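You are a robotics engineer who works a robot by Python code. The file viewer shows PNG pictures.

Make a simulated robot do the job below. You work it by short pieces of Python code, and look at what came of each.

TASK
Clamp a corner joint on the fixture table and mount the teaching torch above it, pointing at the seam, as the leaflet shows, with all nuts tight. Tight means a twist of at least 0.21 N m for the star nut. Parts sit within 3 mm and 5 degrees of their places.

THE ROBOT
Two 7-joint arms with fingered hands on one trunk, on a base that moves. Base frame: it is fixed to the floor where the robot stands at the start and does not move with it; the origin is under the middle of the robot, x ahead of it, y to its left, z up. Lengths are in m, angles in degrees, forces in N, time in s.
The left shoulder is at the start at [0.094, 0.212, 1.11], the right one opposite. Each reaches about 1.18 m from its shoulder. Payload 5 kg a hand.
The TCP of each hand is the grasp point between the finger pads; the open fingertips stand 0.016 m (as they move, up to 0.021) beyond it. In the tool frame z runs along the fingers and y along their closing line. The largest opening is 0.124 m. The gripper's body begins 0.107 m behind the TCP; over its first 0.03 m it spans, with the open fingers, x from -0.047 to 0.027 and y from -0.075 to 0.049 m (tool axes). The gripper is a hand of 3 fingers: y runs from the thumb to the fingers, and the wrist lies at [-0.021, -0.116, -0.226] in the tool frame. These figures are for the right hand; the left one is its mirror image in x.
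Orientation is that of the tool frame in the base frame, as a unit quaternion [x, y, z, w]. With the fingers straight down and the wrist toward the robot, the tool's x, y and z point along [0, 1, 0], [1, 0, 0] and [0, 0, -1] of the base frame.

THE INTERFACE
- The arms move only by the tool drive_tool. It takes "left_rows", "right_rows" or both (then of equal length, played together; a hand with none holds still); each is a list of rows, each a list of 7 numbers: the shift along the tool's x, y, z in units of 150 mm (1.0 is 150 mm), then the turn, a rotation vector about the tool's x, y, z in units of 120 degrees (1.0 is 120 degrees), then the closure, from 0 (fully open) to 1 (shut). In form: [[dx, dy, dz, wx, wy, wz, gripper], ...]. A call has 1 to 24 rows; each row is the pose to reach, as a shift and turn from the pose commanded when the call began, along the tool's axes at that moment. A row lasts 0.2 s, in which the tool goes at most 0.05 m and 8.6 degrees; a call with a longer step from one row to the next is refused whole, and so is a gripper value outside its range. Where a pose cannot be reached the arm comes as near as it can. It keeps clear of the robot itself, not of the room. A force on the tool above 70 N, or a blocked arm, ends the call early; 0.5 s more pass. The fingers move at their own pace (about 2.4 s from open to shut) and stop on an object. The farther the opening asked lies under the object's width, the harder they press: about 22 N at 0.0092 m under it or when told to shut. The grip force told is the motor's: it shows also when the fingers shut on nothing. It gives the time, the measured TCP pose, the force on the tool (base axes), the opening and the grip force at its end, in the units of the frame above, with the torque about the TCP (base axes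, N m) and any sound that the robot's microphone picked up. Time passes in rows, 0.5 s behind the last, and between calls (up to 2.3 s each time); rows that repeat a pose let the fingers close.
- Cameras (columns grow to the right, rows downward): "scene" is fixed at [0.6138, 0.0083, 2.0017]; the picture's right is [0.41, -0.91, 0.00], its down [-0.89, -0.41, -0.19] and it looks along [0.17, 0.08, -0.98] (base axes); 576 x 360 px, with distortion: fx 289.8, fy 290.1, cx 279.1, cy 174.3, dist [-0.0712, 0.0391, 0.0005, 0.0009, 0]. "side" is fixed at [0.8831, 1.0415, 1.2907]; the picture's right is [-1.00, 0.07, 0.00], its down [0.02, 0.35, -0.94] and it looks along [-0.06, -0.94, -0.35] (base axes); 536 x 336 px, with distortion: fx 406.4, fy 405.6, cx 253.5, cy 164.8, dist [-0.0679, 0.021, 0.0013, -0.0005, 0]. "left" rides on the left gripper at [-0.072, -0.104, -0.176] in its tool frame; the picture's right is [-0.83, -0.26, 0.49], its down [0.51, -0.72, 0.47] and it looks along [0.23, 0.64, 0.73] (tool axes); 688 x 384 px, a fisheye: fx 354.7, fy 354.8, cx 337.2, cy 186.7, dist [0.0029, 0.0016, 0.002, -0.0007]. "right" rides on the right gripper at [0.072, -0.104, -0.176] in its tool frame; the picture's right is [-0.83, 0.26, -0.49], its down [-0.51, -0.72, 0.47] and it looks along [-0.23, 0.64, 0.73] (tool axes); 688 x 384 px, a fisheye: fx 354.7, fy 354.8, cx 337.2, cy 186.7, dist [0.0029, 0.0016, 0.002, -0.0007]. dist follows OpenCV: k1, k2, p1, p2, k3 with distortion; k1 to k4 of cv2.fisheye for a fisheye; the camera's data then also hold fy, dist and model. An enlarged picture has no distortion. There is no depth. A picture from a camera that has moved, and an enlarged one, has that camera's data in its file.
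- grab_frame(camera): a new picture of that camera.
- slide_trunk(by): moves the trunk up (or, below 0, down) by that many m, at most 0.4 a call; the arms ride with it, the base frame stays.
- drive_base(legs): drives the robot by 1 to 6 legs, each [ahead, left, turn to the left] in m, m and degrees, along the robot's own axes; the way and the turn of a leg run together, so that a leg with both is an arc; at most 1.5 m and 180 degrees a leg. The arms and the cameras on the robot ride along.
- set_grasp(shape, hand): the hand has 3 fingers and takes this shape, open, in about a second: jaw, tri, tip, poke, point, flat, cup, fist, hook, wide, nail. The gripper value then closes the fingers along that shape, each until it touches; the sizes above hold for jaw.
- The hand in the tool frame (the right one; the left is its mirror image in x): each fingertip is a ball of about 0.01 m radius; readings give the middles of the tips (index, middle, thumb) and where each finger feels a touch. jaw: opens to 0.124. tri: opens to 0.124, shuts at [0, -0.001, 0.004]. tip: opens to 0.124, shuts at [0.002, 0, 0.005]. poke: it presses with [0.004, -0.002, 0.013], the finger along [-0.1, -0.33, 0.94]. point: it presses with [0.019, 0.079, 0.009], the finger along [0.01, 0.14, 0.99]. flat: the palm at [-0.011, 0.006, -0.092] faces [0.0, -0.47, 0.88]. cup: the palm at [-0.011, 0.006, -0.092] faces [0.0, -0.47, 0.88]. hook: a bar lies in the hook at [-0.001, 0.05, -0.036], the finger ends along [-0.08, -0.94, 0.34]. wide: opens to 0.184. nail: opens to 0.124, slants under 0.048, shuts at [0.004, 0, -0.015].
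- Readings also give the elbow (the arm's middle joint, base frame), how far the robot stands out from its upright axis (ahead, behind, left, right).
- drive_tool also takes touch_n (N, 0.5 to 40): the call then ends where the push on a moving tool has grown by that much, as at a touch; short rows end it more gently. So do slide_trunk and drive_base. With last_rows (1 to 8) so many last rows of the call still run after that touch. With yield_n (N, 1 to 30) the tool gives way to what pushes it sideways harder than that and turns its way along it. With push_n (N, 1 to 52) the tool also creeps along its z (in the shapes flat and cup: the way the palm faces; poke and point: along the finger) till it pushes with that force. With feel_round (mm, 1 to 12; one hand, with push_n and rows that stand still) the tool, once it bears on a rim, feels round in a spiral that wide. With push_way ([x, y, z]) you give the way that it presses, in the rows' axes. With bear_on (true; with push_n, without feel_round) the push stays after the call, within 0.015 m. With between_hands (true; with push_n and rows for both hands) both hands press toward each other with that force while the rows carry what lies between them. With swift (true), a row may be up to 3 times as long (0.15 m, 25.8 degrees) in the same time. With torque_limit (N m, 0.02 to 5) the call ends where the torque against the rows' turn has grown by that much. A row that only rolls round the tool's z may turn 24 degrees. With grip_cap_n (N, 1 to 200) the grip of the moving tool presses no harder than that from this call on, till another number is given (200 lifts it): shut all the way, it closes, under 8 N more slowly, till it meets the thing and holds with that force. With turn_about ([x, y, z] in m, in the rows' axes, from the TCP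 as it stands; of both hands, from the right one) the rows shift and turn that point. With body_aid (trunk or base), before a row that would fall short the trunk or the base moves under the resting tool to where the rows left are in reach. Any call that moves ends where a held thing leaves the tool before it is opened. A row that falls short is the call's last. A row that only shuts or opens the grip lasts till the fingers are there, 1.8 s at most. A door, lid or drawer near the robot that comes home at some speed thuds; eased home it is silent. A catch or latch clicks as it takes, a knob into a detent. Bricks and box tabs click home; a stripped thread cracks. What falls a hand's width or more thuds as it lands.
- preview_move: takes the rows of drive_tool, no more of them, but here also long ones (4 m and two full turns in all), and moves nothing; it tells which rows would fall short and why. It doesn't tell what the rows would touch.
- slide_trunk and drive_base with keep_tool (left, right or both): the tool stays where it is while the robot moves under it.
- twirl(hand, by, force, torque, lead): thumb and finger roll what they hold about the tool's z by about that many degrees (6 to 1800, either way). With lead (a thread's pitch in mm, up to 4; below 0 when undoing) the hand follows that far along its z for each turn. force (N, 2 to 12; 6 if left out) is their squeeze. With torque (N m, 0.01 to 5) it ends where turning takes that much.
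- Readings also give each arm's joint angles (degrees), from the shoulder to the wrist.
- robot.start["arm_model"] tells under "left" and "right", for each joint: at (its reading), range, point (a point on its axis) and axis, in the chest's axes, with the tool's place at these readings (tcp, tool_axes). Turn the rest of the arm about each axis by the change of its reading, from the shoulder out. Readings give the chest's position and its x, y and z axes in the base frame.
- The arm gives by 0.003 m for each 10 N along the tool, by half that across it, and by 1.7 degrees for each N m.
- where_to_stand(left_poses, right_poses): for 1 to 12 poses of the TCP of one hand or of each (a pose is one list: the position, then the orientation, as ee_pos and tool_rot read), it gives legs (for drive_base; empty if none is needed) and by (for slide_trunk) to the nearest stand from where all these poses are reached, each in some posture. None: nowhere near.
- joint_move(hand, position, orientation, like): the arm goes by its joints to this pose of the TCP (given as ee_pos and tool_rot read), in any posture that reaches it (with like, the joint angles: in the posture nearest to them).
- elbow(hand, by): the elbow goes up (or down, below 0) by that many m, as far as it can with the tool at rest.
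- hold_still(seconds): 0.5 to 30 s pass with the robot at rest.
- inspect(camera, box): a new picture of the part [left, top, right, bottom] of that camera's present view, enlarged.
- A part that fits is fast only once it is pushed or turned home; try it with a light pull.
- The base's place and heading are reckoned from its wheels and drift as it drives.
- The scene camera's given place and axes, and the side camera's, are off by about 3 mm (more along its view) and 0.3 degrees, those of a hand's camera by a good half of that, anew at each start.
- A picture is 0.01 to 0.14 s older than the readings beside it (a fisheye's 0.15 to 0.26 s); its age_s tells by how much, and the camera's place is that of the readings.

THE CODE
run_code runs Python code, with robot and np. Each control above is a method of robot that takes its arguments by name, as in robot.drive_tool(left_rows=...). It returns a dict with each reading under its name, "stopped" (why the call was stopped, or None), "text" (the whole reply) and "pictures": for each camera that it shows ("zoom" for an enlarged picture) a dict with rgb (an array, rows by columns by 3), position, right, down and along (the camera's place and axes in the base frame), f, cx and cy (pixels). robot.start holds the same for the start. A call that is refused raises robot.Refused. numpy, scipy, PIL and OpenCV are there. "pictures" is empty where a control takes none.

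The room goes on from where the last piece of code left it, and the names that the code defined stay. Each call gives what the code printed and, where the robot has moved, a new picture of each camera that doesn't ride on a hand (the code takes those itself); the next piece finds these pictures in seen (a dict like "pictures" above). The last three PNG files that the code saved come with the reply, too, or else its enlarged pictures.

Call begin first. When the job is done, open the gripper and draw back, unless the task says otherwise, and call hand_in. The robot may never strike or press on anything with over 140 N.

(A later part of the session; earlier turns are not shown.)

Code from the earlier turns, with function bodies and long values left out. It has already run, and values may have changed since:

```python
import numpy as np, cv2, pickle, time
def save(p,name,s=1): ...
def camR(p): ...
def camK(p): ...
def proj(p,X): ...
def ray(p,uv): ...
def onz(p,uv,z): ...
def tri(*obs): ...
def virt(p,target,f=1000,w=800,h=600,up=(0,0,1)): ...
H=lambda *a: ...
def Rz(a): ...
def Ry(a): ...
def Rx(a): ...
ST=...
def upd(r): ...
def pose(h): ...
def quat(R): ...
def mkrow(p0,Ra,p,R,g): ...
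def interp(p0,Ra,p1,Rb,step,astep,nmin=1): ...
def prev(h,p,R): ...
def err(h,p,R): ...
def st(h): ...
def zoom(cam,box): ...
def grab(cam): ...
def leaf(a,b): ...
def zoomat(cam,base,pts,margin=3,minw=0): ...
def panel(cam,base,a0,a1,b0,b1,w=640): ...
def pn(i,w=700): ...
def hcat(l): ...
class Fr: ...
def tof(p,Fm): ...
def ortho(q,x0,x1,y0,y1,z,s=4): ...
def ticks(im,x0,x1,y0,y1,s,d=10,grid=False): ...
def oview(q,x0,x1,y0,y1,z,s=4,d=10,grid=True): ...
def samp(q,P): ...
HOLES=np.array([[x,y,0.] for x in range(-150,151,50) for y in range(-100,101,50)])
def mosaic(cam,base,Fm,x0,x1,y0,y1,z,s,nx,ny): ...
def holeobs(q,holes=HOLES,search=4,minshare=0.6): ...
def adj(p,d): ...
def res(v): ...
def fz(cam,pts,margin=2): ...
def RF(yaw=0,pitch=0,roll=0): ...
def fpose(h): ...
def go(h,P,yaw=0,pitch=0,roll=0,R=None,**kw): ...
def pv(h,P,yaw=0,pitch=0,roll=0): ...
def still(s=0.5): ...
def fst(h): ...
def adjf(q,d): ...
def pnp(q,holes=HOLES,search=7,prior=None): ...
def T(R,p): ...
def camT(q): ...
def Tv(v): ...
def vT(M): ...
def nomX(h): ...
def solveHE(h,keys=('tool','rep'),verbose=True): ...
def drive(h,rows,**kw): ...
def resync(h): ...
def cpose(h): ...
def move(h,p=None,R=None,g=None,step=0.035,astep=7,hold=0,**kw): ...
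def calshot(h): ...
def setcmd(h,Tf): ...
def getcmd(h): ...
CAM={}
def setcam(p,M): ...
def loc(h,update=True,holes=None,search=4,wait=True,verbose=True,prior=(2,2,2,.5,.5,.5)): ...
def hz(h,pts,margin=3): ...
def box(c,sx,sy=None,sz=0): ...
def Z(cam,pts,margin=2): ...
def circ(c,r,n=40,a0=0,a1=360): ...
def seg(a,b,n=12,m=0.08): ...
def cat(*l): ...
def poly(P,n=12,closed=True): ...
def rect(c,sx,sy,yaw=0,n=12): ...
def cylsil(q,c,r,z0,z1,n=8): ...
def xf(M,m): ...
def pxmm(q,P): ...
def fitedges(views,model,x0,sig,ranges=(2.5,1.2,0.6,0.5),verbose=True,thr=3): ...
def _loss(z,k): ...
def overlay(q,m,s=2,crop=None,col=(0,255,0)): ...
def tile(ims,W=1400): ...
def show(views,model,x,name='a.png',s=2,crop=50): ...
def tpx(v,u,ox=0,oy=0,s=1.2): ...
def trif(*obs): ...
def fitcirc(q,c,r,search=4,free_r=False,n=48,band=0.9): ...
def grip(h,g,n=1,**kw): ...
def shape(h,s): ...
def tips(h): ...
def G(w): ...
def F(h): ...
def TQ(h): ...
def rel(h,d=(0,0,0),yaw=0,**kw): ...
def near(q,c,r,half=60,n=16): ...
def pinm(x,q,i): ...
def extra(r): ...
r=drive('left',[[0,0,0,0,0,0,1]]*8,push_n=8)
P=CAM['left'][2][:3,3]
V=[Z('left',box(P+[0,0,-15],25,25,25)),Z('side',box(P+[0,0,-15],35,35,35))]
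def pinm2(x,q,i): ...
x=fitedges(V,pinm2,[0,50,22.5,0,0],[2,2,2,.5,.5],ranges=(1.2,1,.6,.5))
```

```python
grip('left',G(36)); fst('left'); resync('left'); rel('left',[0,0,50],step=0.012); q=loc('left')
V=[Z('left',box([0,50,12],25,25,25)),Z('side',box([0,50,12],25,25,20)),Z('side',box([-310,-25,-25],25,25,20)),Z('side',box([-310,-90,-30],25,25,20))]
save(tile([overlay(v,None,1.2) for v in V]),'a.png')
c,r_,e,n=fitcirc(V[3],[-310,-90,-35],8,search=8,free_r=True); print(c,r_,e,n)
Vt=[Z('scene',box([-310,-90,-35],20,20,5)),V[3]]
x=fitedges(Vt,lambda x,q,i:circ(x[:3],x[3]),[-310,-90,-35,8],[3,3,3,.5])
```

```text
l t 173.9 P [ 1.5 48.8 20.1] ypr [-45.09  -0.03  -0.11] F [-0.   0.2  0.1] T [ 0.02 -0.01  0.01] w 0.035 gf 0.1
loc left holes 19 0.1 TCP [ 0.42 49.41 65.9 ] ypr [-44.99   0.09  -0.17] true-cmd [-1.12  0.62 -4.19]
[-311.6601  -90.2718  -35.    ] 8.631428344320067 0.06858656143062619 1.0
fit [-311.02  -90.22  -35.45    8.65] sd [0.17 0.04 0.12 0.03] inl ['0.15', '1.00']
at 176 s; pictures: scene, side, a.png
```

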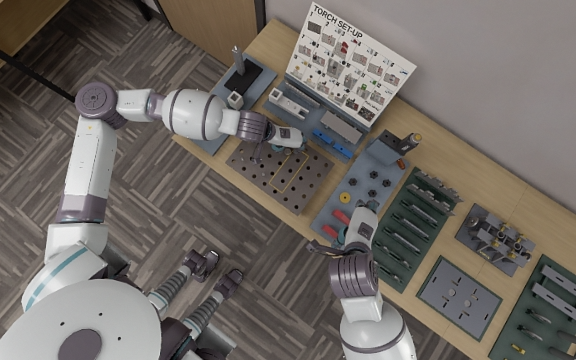

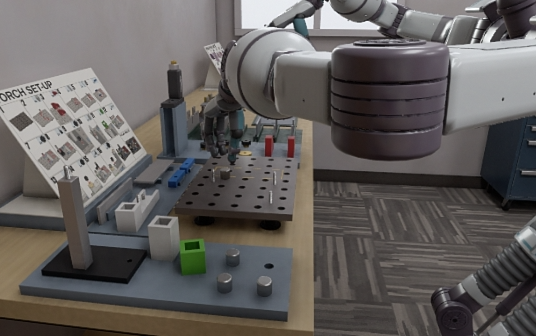

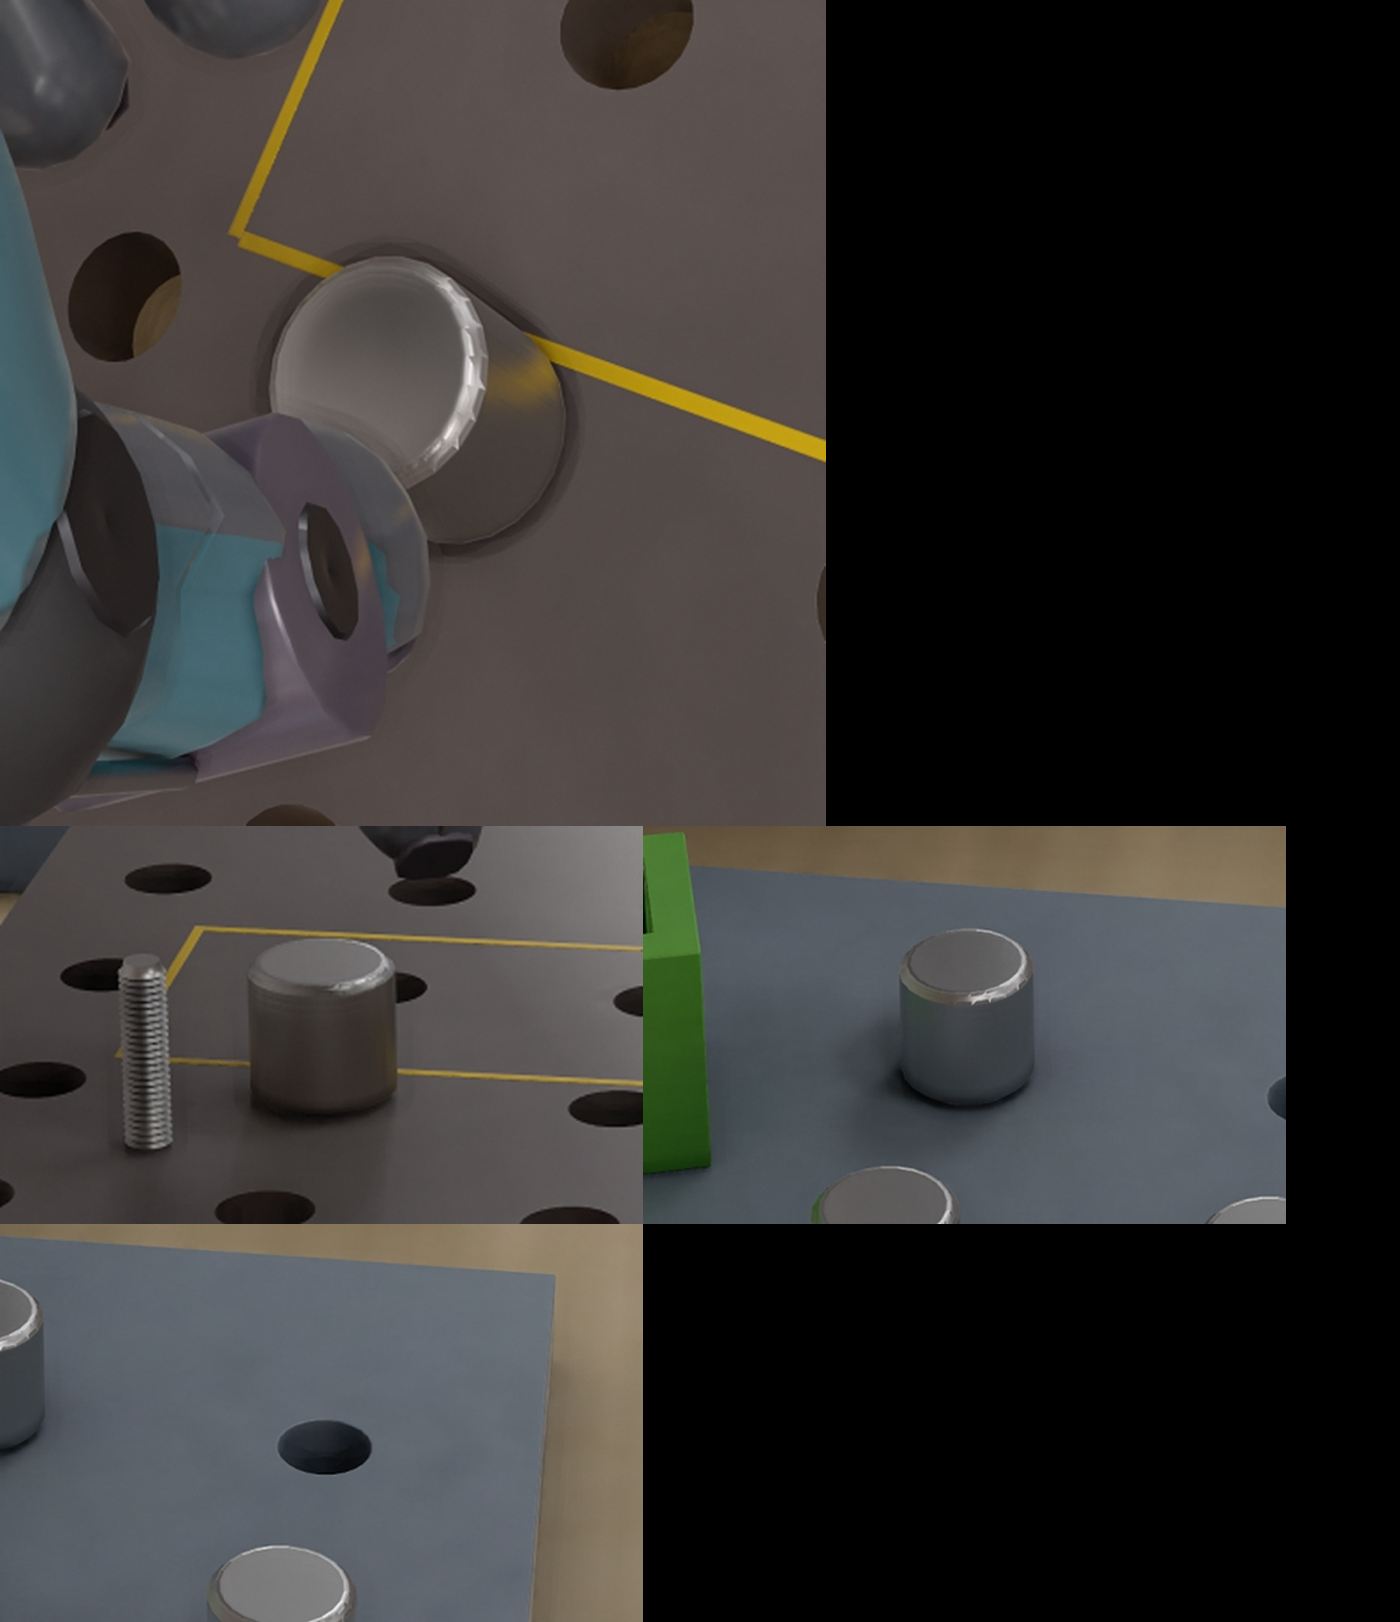

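```python
ALLH=HOLES.copy()
def usehole(*hs):
    global HOLES
    HOLES=np.array([h for h in HOLES if not any(abs(h[0]-a)<1 and abs(h[1]-b)<1 for a,b in hs)])
usehole((0,50))
def pickpin(xy,yaw):
    h='left'; off=RF(yaw)@np.array([1.2,0.5,0]); P=np.array([*xy,0.])-off
    M=getcmd(h); go(h,[M[0,3],M[1,3],max(M[2,3],85)],R=M[:3,:3]); 
    go(h,[-150,-70,100],yaw,g=G(44)); go(h,P+[0,0,90],yaw); go(h,P+[0,0,25],yaw,step=0.02); loc(h)
    go(h,P+[0,0,5],yaw,step=0.008)
    r=go(h,P+[0,0,-15.5],yaw,step=0.004,touch_n=5)
    if r['stopped']: return False
    grip(h,1,3,grip_cap_n=12); fst(h); print(ST.get('left_touch'))
    if not 0.009<ST['left_grip_width']<0.018: return False
    rel(h,[0,0,25],step=0.004); rel(h,[0,0,70],step=0.015); fst(h); return True
def hoverpin(hole,yaw):
    h='left'; P=np.array([*hole,0.])-RF(yaw)@np.array([1.5,0,0])
    go(h,[-150,-60,95],yaw,step=0.03); go(h,P+[0,0,90],yaw,step=0.025); loc(h); go(h,P+[0,0,42],yaw,step=0.012); loc(h)
    Tt=CAM[h][2]; c=Tt[:3,3]+Tt[:3,:3]@np.array([1.5,0,-3.3])
    global V
    V=[Z(h,box(c+[0,0,-18],25,25,25)),Z('side',box(c+[0,0,-18],30,30,30))]
    x=fitedges(V,pinm2,[*c,0,0],[1,1,1,1,1],ranges=(1.5,1,.6,.5)); show(V,pinm2,x,s=2,crop=80)
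    tip=x[:3]+Rx(x[3])@Ry(x[4])@np.array([0,0,-38.1]); print('tip',tip,'in tool',Tt[:3,:3].T@(tip-Tt[:3,3])); return tip
if pickpin((-309.8,-25),-45): tip=hoverpin((50,100),-45)
```

```text
loc left holes 15 0.06 TCP [-308.54  -26.63   27.1 ] ypr [-44.97  -0.23   0.07] true-cmd [ 0.76 -0.42  2.1 ]
l t 185.9 P [-310.3  -25.   -15.3] ypr [-44.98  -0.19   0.18] F [-0.4 -0.7 -0.4] T [-0.02 -0.01  0.03] w 0.0154 gf 8.3
[[-0.0079, 0.0087, 0.0054], [0.0077, 0.0098, 0.0047], [0.0027, -0.0119, 0.0038]]
l t 189.1 P [-309.4  -25.1   79. ] ypr [-44.98  -0.19   0.18] F [-0.9 -0.4 -1.1] T [-0.    0.01  0.01] w 0.0152 gf 11.8
loc left holes 16 0.07 TCP [50.15 99.22 88.86] ypr [-44.83   0.15   0.03] true-cmd [-0.91  0.28 -1.14]
loc left holes 12 0.07 TCP [51.02 98.42 41.87] ypr [-44.87   0.24   0.02] true-cmd [-0.04 -0.52 -0.13]
fit [50.59 99.89 45.38 -0.98  0.82] sd [0.05 0.06 0.07 0.11 0.17] inl ['0.69', '0.50']
tip [50.0391 99.2397  7.286 ] in tool [ 1.2594 -0.2519 34.5838]
at 196 s; pictures: scene, side, a.png
```

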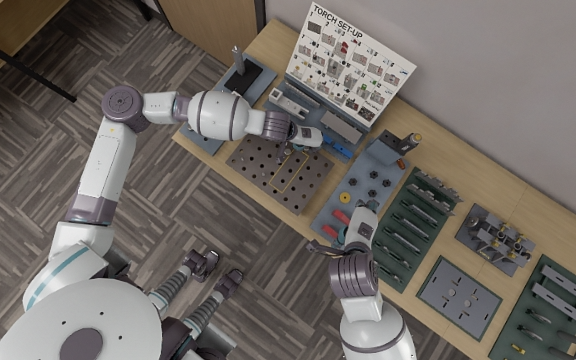

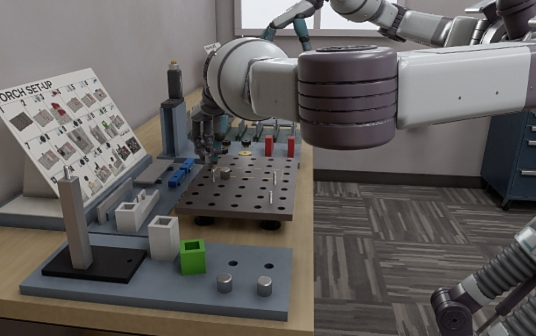

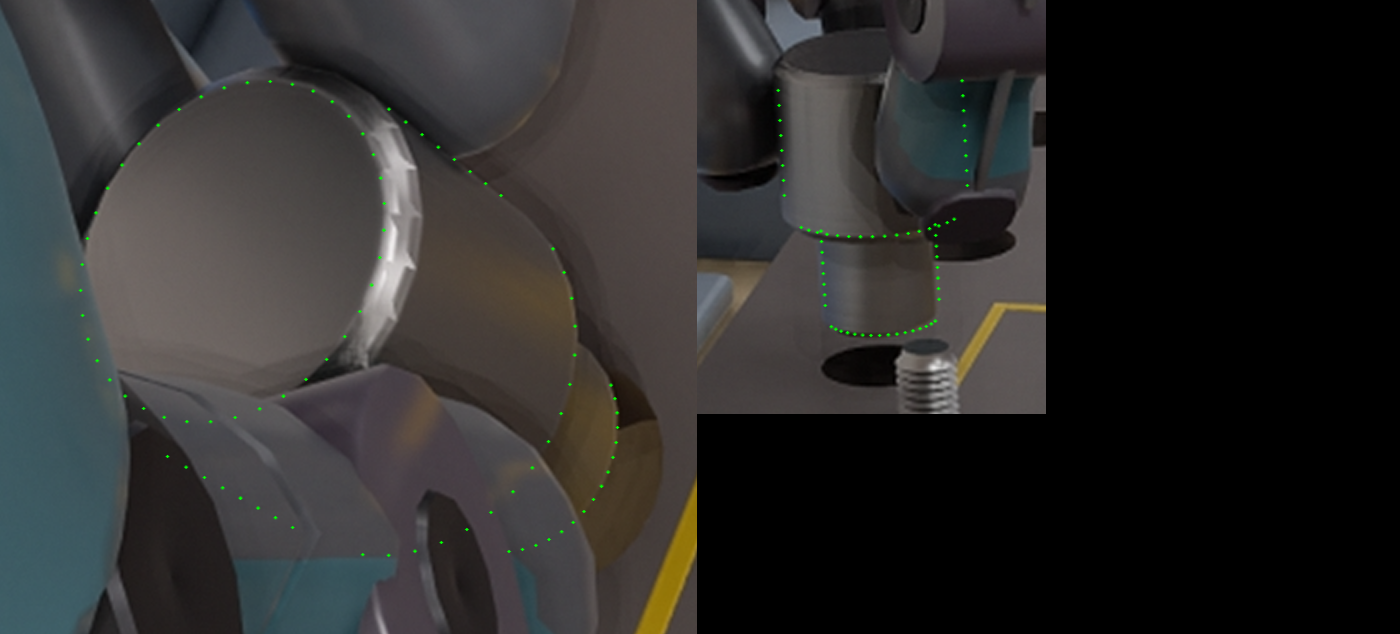

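```python
def insertpin(hole,tip):
    h='left'; z0=getcmd(h)[2,3]; seat=z0-tip[2]-14.3
    rel(h,[hole[0]-tip[0],hole[1]-tip[1],-3],step=0.003)
    r=rel(h,[0,0,seat-1.5-getcmd(h)[2,3]],step=0.002,touch_n=4); fst(h)
    loc(h,update=False); z=CAM[h][2][2,3]; print('above seat',z-seat)
    if z-seat>8: return False
    drive(h,[[0,0,0,0,0,0,1]]*6,push_n=7); loc(h,update=False); fst(h); z=CAM[h][2][2,3]; print('above seat',z-seat)
    if z-seat>2: return False
    grip(h,G(34)); resync(h); rel(h,[0,0,50],step=0.012); usehole(hole); loc(h)
    global V
    V=[Z(h,box([*hole,12],25,25,25)),Z('side',box([*hole,12],25,25,20))]
    x=fitedges(V,pinm2,[*hole,23.8,0,0],[1,1,1,.3,.3],ranges=(1.2,1,.6,.5)); show(V,pinm2,x,'b.png',s=1.5,crop=60); return True
print(insertpin((50,100),tip))
```

```text
STOP stopped in row 11 (left hand): the force on the tool changed by as much as was asked; the commanded pose now lies on the row's line, as far along as the tool got
l t 199.6 P [51.8 98.4 20. ] ypr [-45.23  -0.11   0.03] F [ 0.8 -0.5 -0.1] T [-0.01 -0.01  0.02] w 0.0149 gf 12.0
loc left holes 13 0.09 TCP [51.14 98.9  20.41] ypr [-45.08  -0.1    0.03] true-cmd [-0.64  0.49  0.42]
above seat 0.12429151248328552
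loc left holes 12 0.07 TCP [51.42 98.96 19.56] ypr [-45.09  -0.04   0.06] true-cmd [ 0.42  0.2  -0.34]
l t 202.0 P [51.1 98.7 20. ] ypr [-45.23   0.03   0.11] F [-2.5 -3.2  6.7] T [0.   0.   0.02] w 0.0158 gf 11.9
above seat -0.7290682649261377
WARN cmd-meas [-2.3 -1.4  4.3]
loc left holes 15 0.07 TCP [50.92 99.2  65.88] ypr [-45.05   0.02   0.04] true-cmd [-1.55  1.17 -5.11]
fit [ 50.05 100.03  23.66   0.59   0.12] sd [0.05 0.05 0.06 0.13 0.17] inl ['0.49', '0.50']
True
at 206 s; pictures: scene, side, b.png
```

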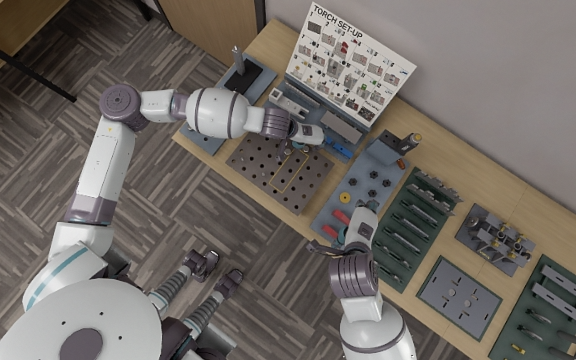

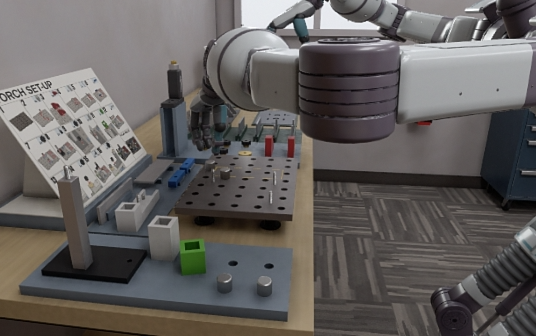

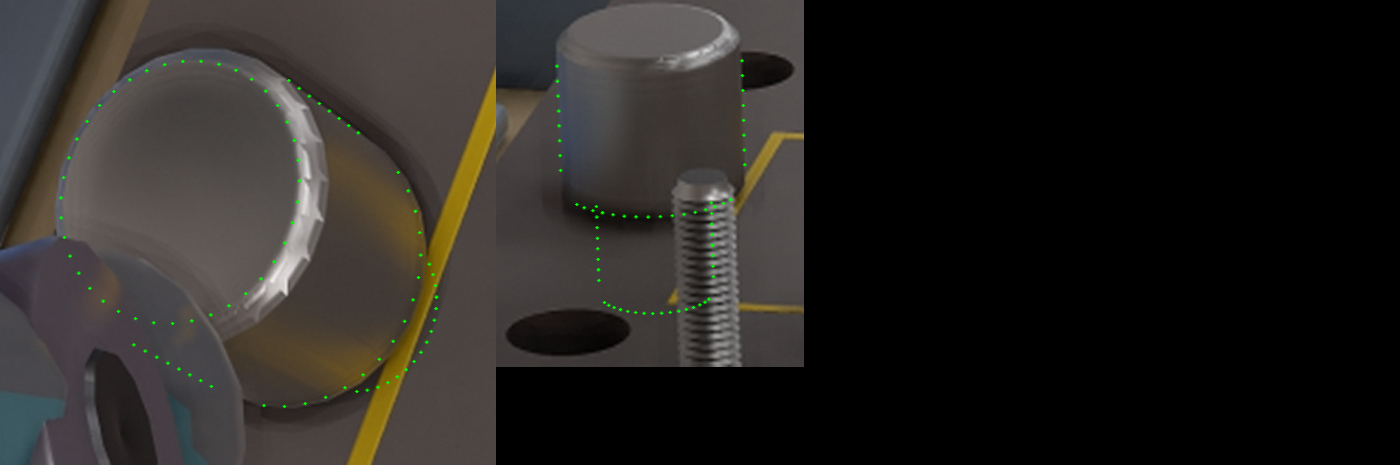

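```python
if pickpin((-384.8,-90),-45): tip=hoverpin((50,-100),-45)
```

```text
loc left holes 8 0.08 TCP [-384.19  -90.88   25.27] ypr [-45.05   0.08  -0.08] true-cmd [0.11 0.33 0.27]
l t 217.1 P [-384.1  -89.9  -14.1] ypr [-45.23  -0.11   0.03] F [-0.7  0.5  0. ] T [ 0.02 -0.02 -0.01] w 0.0157 gf 8.8
[[-0.0086, 0.0083, 0.005], [0.0082, 0.0093, 0.005], [0.0001, -0.014, 0.0029]]
l t 220.3 P [-384.   -88.6   80.8] ypr [-45.23  -0.11   0.03] F [-0.6 -0.  -1.6] T [-0.    0.01  0.02] w 0.0144 gf 12.0
loc left holes 11 0.08 TCP [  51.01 -100.49   89.55] ypr [-45.07  -0.13   0.1 ] true-cmd [-0.05  0.57 -0.45]
loc left holes 10 0.17 TCP [  51.2  -101.96   41.8 ] ypr [-45.05  -0.28   0.11] true-cmd [ 0.14 -0.9  -0.2 ]
fit [  49.5  -100.94   42.92   -1.58    0.03] sd [0.05 0.06 0.05 0.13 0.19] inl ['0.80', '0.72']
tip [  49.4747 -101.9927    4.833 ] in tool [ 1.1177 -1.0662 36.973 ]
at 227 s; pictures: scene, side, a.png
```

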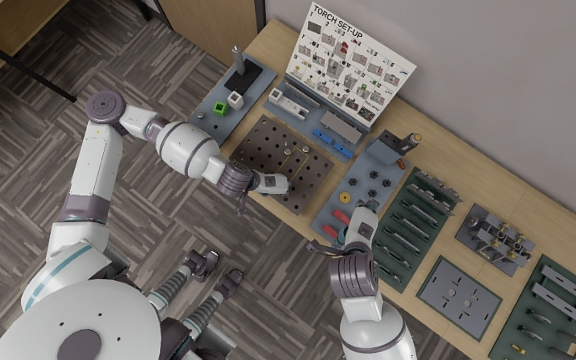

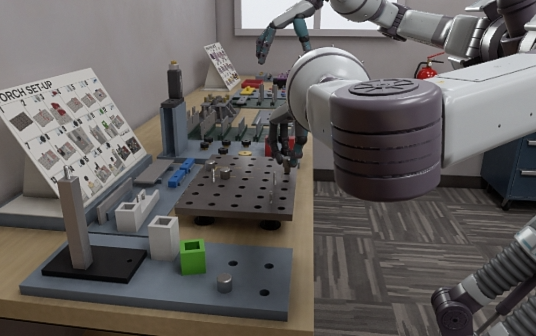

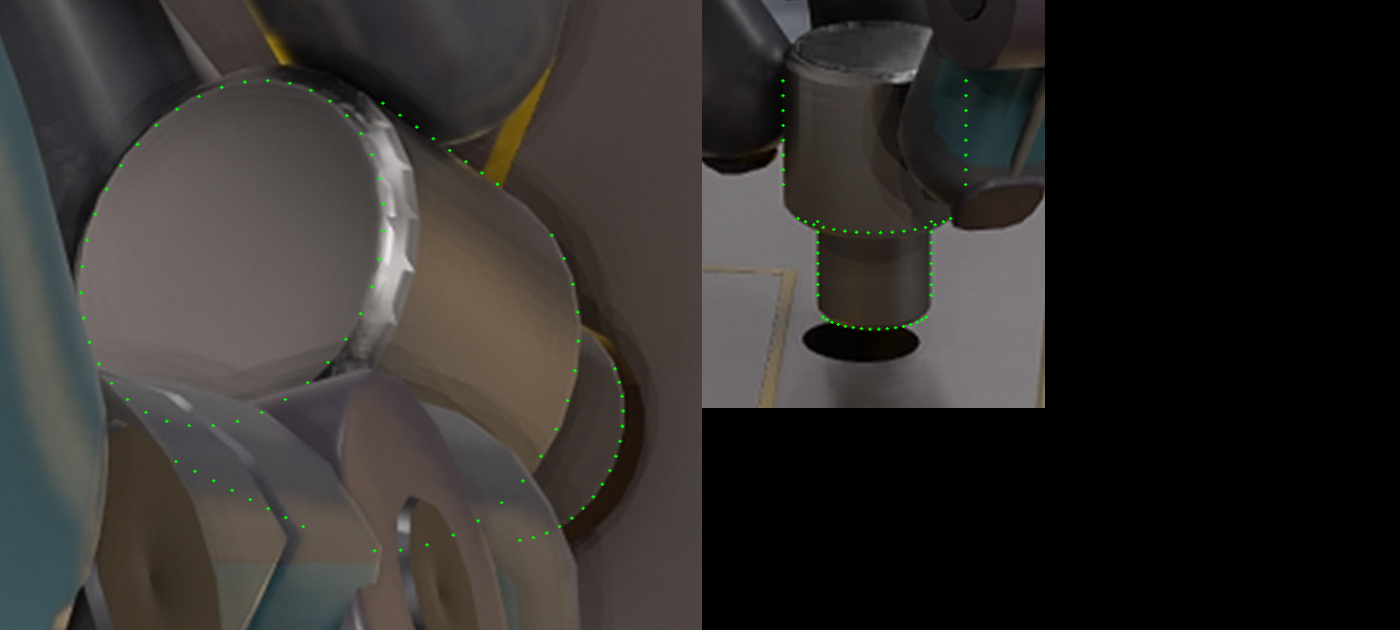

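```python
ok=insertpin((50,-100),tip); print(ok)
if ok and pickpin((-384.9,-25),-80): tip=hoverpin((0,-50),0)
```

```text
l t 229.7 P [ 51.5 -99.7  22.3] ypr [-45.19  -0.11   0.03] F [ 0.8 -1.1 -0.4] T [-0.01  0.04  0.01] w 0.0148 gf 11.9
loc left holes 8 0.07 TCP [ 51.67 -99.9   22.05] ypr [-45.02  -0.12   0.13] true-cmd [-0.05  0.07  0.89]
above seat -0.6126878144454828
loc left holes 8 0.08 TCP [  51.66 -100.13   21.45] ypr [-45.13  -0.16   0.11] true-cmd [ 0.95 -0.89  1.46]
l t 232.1 P [ 50.7 -99.2  20. ] ypr [-45.23  -0.08   0.14] F [ 0.9 -1.1  6.3] T [0.03 0.02 0.  ] w 0.0151 gf 11.9
above seat -1.215937055330702
loc left holes 11 0.09 TCP [ 51.48 -99.41  68.36] ypr [-45.07  -0.09   0.12] true-cmd [ 0.74 -0.07 -1.93]
fit [  49.86 -100.07   23.52   -0.03    0.23] sd [0.04 0.05 0.06 0.13 0.16] inl ['0.70', '0.52']
True
loc left holes 10 0.13 TCP [-386.41  -27.05   24.37] ypr [-79.89  -0.03  -0.21] true-cmd [-1.23 -0.78 -0.63]
l t 247.2 P [-383.5  -25.3  -15.9] ypr [-79.95  -0.11  -0.23] F [ 0.7  0.1 -0.1] T [ 0.02 -0.01 -0.02] w 0.0138 gf 8.5
[[-0.0069, 0.0062, 0.006], [0.0088, 0.0081, 0.0052], [0.0011, -0.0145, 0.004]]
l t 250.4 P [-383.8  -25.5   80.2] ypr [-79.95  -0.11  -0.23] F [-0.1  0.3 -1.1] T [ 0.02  0.02 -0.02] w 0.0125 gf 12.0
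loc left holes 17 0.09 TCP [  3.12 -49.92  89.74] ypr [-0.18 -0.25 -0.11] true-cmd [ 1.62  0.08 -0.26]
loc left holes 18 0.09 TCP [  1.7  -49.52  42.91] ypr [ 0.32  0.41 -0.12] true-cmd [0.2  0.48 0.91]
fit [  0.74 -51.19  45.83   0.11   0.46] sd [0.04 0.06 0.04 0.14 0.12] inl ['0.65', '0.70']
tip [  0.4359 -51.1127   7.7357] in tool [ 1.3433 -1.8427 35.1635]
at 258 s; pictures: scene, side, b.png, a.png
```

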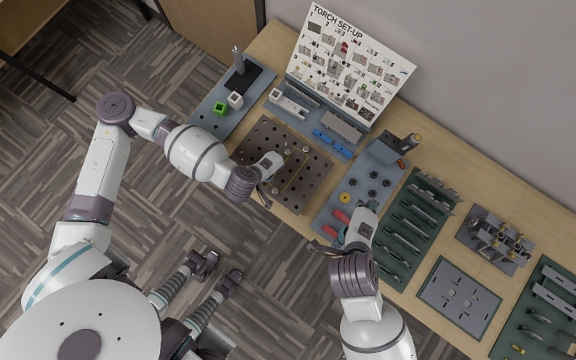

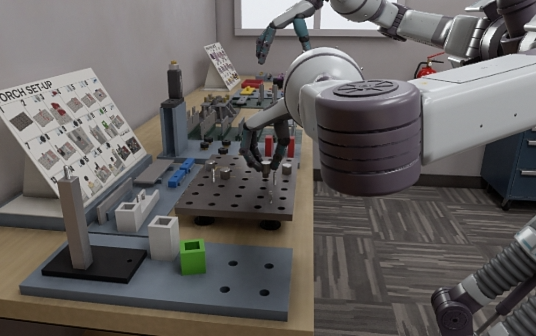

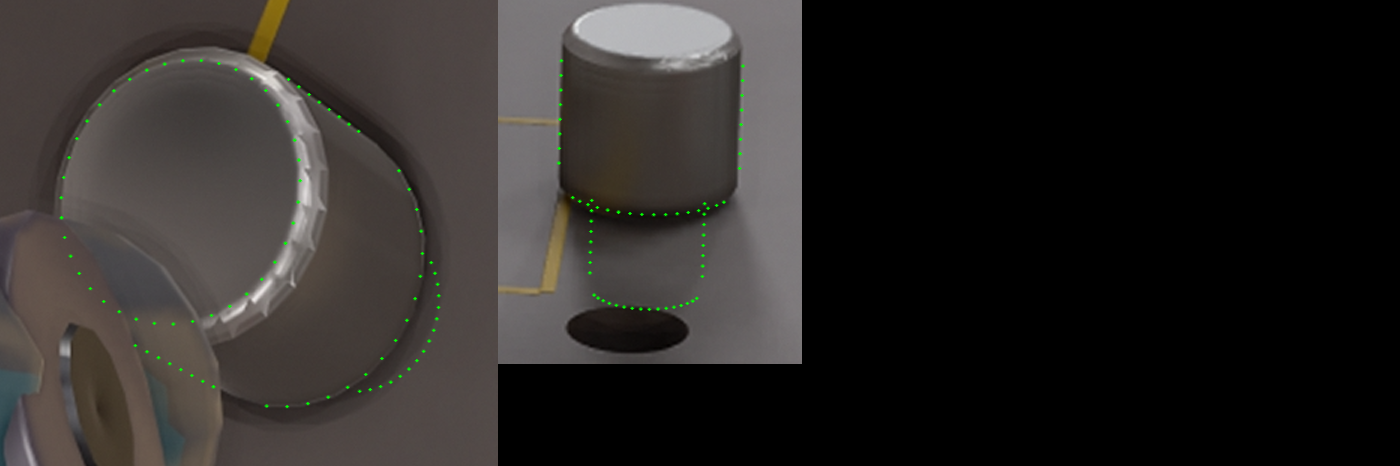

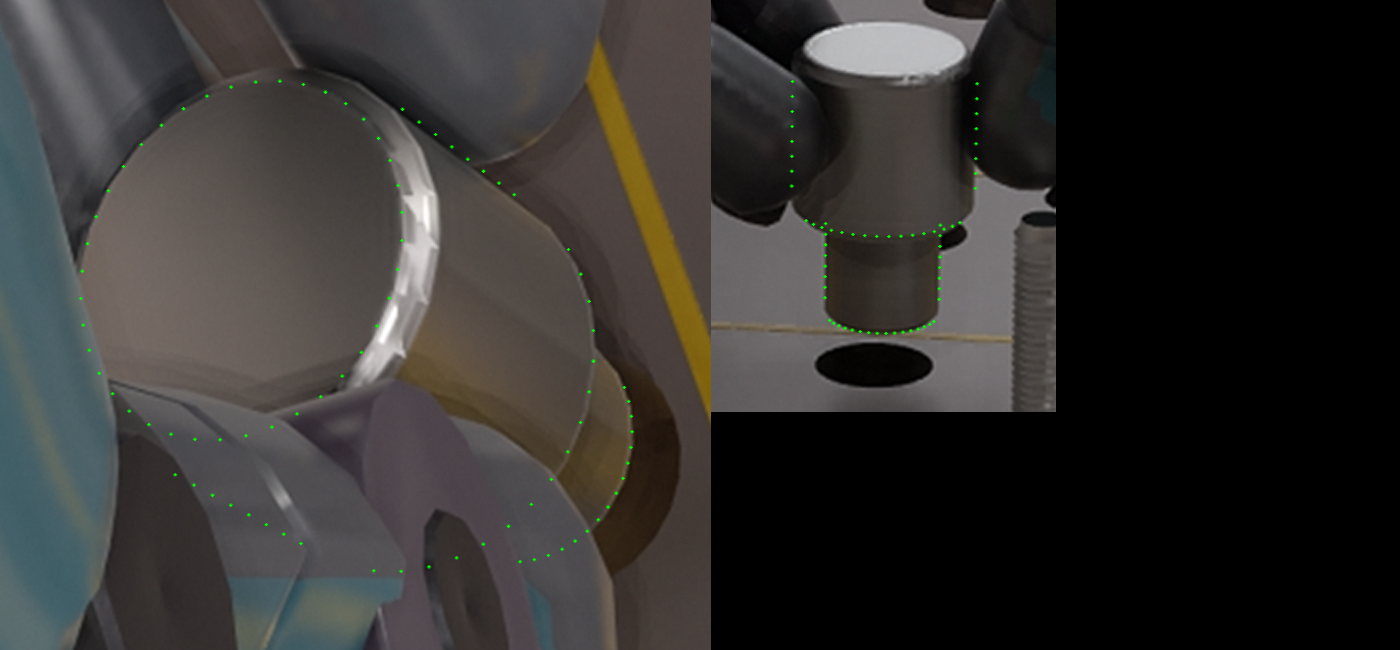

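```python
ok=insertpin((0,-50),tip); print(ok)
if ok:
    go('right',[480,-120,260],0)
    go('left',[60,-40,140],-10); q=loc('left'); save(q,'a.png',2)
```

```text
STOP stopped in row 11 (left hand): the force on the tool changed by as much as was asked; the commanded pose now lies on the row's line, as far along as the tool got
l t 261.2 P [  1.3 -47.5  19.6] ypr [ 0.11  0.5  -0.11] F [-0.6 -0.1 -0.1] T [-0.03 -0.02  0.04] w 0.0125 gf 11.7
loc left holes 18 0.12 TCP [  1.18 -48.44  20.62] ypr [ 0.34  0.4  -0.11] true-cmd [-0.14 -0.92  1.03]
above seat -0.2609027322752091
loc left holes 18 0.12 TCP [  1.22 -48.4   20.1 ] ypr [ 0.34  0.53 -0.16] true-cmd [-0.2  -0.9   1.01]
l t 263.6 P [  1.4 -47.5  19.2] ypr [ 0.11  0.5  -0.11] F [-0.6  0.1  5.6] T [-0.07  0.03  0.  ] w 0.0125 gf 11.5
above seat -0.7773968186374383
loc left holes 17 0.09 TCP [  0.53 -48.55  66.48] ypr [ 0.32  0.4  -0.17] true-cmd [-0.91 -0.95 -3.01]
fit [  0.38 -50.62  23.6    0.2    0.52] sd [0.04 0.05 0.05 0.16 0.15] inl ['0.61', '0.45']
True
loc left holes 17 0.08 TCP [ 60.48 -40.96 140.79] ypr [-9.97  0.12  0.29] true-cmd [ 0.48 -0.96  0.79]
at 271 s; pictures: scene, side, b.png, a.png
```

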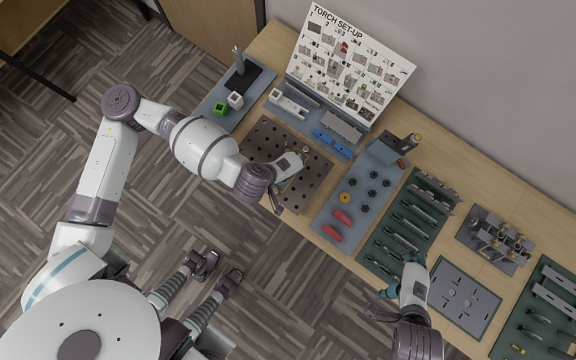

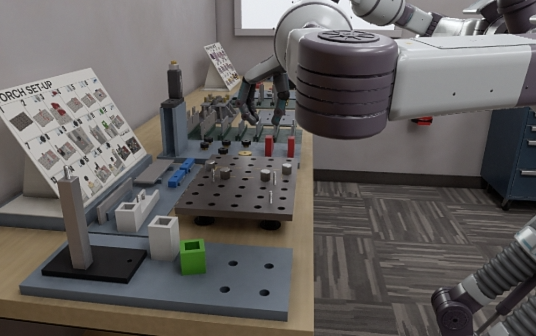

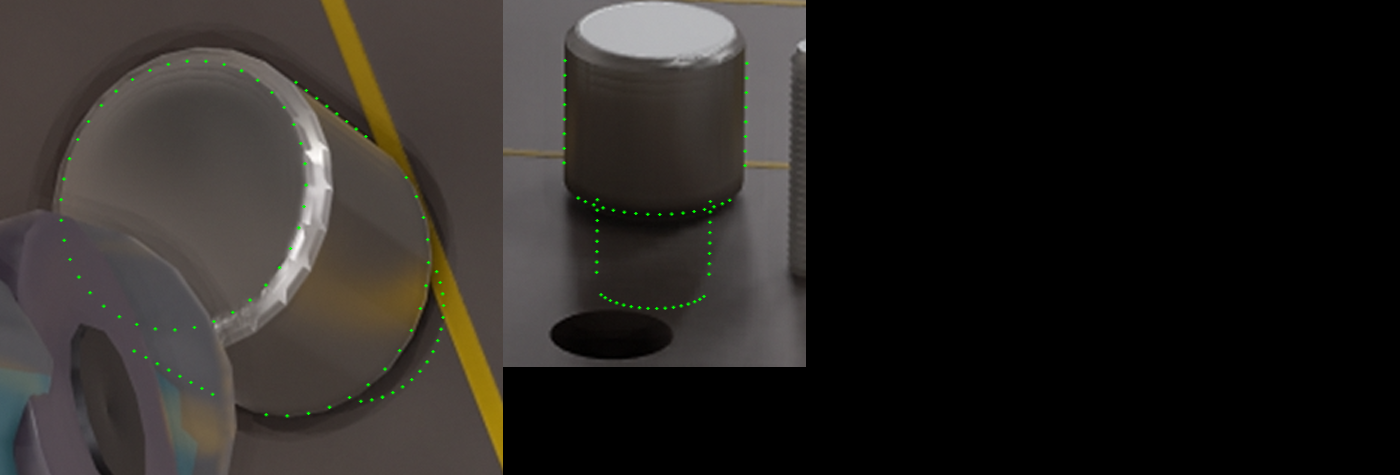

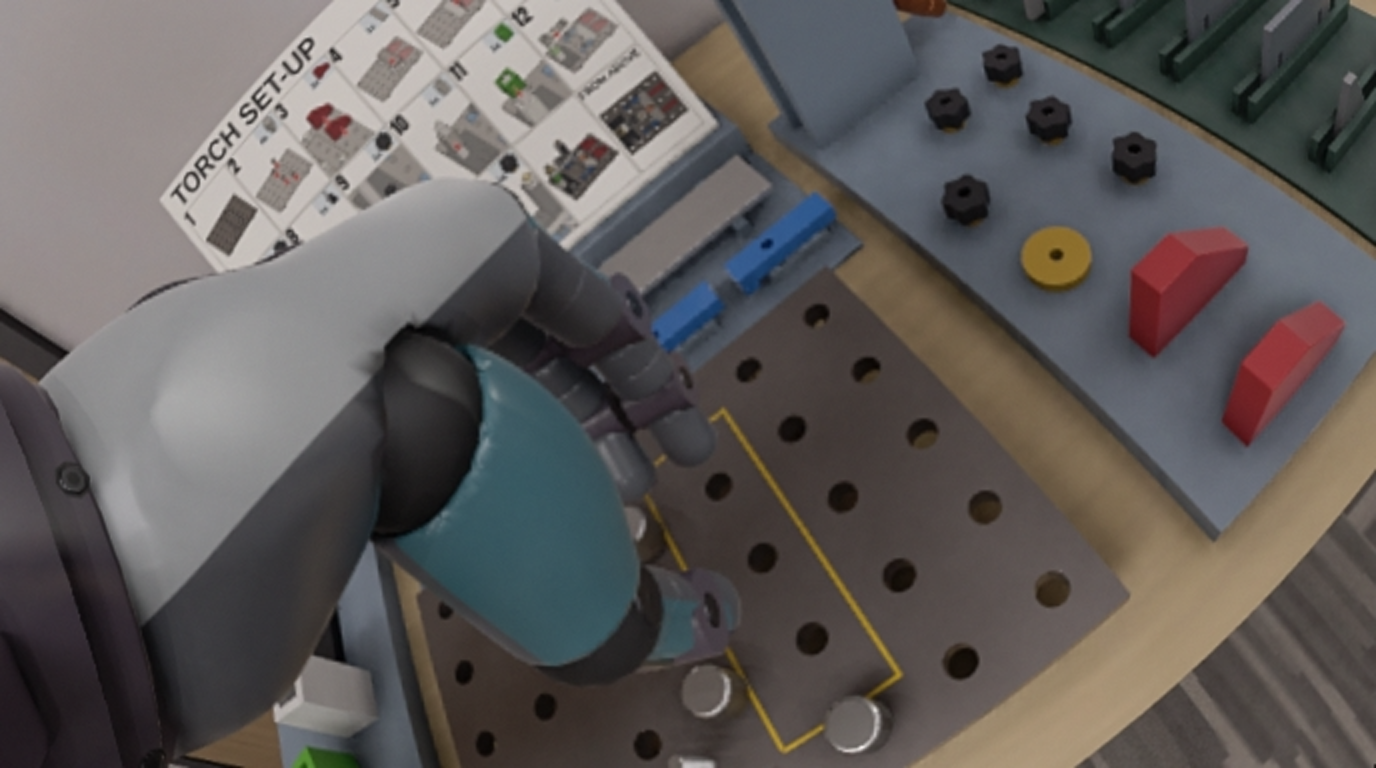

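```python
def platecheck():
    q=fz('scene',box([0,0,0],170,120)); ob=holeobs(q,HOLES,search=2)
    d=np.array([o[2]-o[0] for o in ob]); X=np.array([o[0] for o in ob])
    A=np.vstack([np.c_[np.ones(len(X)),0*X[:,0],-X[:,1]],np.c_[0*X[:,0],np.ones(len(X)),X[:,0]]]); s=np.linalg.lstsq(A,np.r_[d[:,0],d[:,1]],rcond=None)[0]
    print('plate shift',len(ob),np.round(s[:2],2),'deg',round(np.degrees(s[2]),3))
platecheck()
B=box([318,-65,-10],50,55,28)
VB=[Z('scene',B),Z('side',B),Z('left',B)]
save(tile([overlay(v,None,1.2) for v in VB]),'a.png')
B=box([325,115,-25],80,100,12)
VN=[Z('scene',B),Z('side',B),Z('left',B)]
save(tile([overlay(v,None,1.2) for v in VN]),'b.png')
```

```text
plate shift 22 [ 0.11 -0.02] deg 0.003
at 271 s; pictures: a.png, b.png
```

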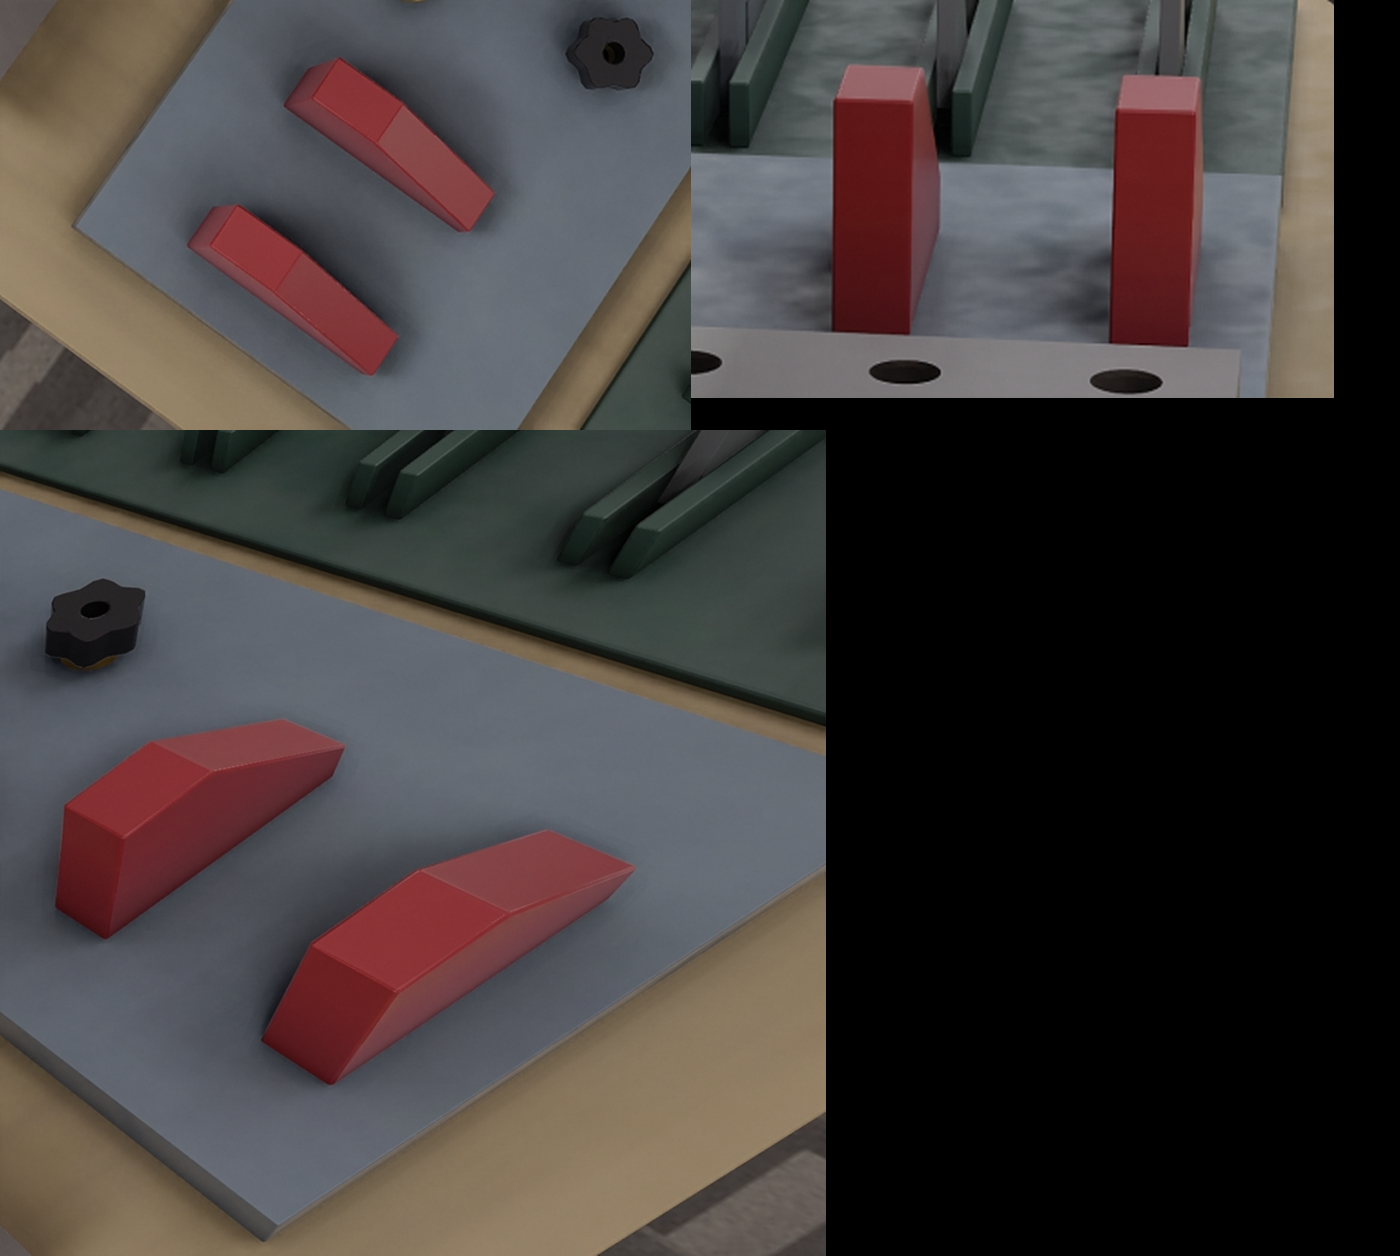

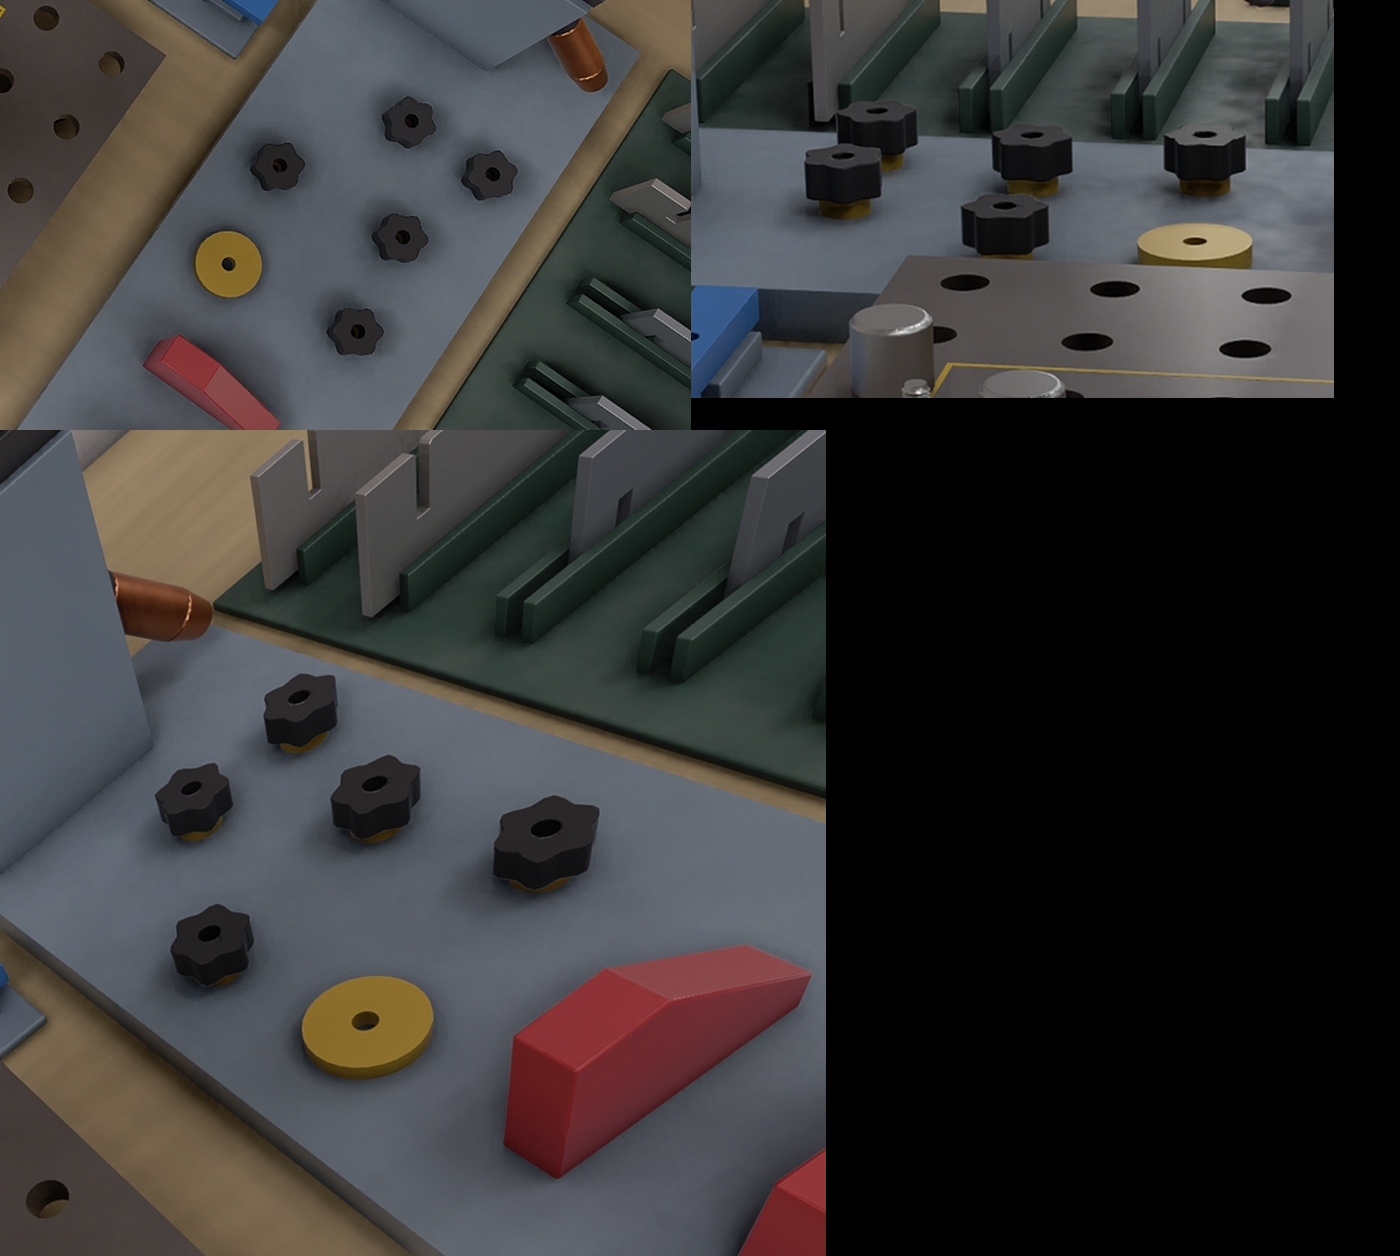

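```python
def T3(V,a,b,c):
    ob=[]
    if a is not None: ob.append(tpx(V[0],a))
    if b is not None: ob.append(tpx(V[1],b,691))
    if c is not None: ob.append(tpx(V[2],c,0,430))
    return trif(*ob)
for n,a,b,c in [('A front far top',(339,58),(835,99),(65,805)),('A front near top',(313,97),(913,101),(123,838)),('A knee near',(379,140),(923,68),(213,771)),('A tail near',(469,231),None,(345,746)),('A front near bot',(285,104),None,(106,938)),('B front near top',(210,245),(1197,112),(397,992))]:
    print(n,T3(VB,a,b,c))
def brk(x):
    W,Hh,tl,L,th=x[:5]
    return dict(a=[0,-W/2,0],b=[0,W/2,0],c=[0,-W/2,Hh],d=[0,W/2,Hh],e=[tl,-W/2,Hh],f=[tl,W/2,Hh],g=[L,-W/2,th],h=[L,W/2,th],i=[L,-W/2,0],j=[L,W/2,0])
def edges(P,s,n=10): return cat(*[seg(P[e[0]],P[e[1]],n) for e in s.split()])
def brkm(x,q,i):
    P=brk(x[4:]); s=['cd ce df eg fh gh ai ab','cd ac bd ce df ef','cd ce df eg fh gh ai ab ac bd'][i]
    return xf(T(Rz(x[3]),x[:3]),edges(P,s))
BRK=[]
for y in(-25,-100):
    x=fitedges(VB,brkm,[275,y,-36,0,20,55,30,87,20],[3,3,1,1,1,3,3,3,4],ranges=(4,2.5,1.2,.6,.5)); BRK.append(x)
show(VB,brkm,BRK[0],s=1.5)
NUT=[]
for a,b,c in [((280,165),(1004,206),(209,934)),((357,331),(1205,134),(546,828)),((403,237),(1033,135),(375,783)),((411,121),(843,156),(192,789)),((492,174),(878,111),(299,697)),((228,264),(1195,241),(365,1021))]:
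    X,e=T3(VN,a,b,c); print(X,e); NUT.append(X)
```

```text
A front far top (array([276.616 , -20.7591,  24.9871]), [0.33, 0.29, 0.51])
A front near top (array([276.6893, -39.7526,  25.1653]), [0.7, 0.43, 0.73])
A knee near (array([306.9147, -39.1093,  24.9489]), [1.28, 0.79, 0.77])
A tail near (array([363.9467, -39.2975, -22.6787]), [0.2, 0.2])
A front near bot (array([277.4386, -38.8516, -38.3043]), [0.41, 0.41])
B front near top (array([ 276.4867, -110.0217,   25.1844]), [0.59, 0.37, 0.51])
fit [277.01 -25.71 -38.47  -0.63  21.7   54.62  31.28  86.44  17.26] sd [0.13 0.1  0.32 0.13 0.13 0.35 0.64 0.18 0.38] inl ['0.31', '0.20', '0.39']
fit [ 277.27 -100.12  -38.94    0.08   19.79   61.03   29.83   86.39   17.41] sd [0.1  0.03 0.25 0.05 0.04 0.16 0.32 0.15 0.3 ] inl ['0.88', '0.53', '0.88']
[273.5013 112.4195 -14.8839] [0.3, 0.37, 0.58]
[369.7241  53.1848 -14.2428] [0.13, 0.17, 0.29]
[361.0463 119.4131 -14.5267] [0.28, 0.22, 0.22]
[325.2542 185.1712 -14.9161] [0.12, 0.5, 0.57]
[384.8349 186.3217 -14.5017] [0.18, 0.15, 0.23]
[283.502   43.9451 -28.5519] [0.22, 0.24, 0.39]
at 271 s; pictures: a.png
```

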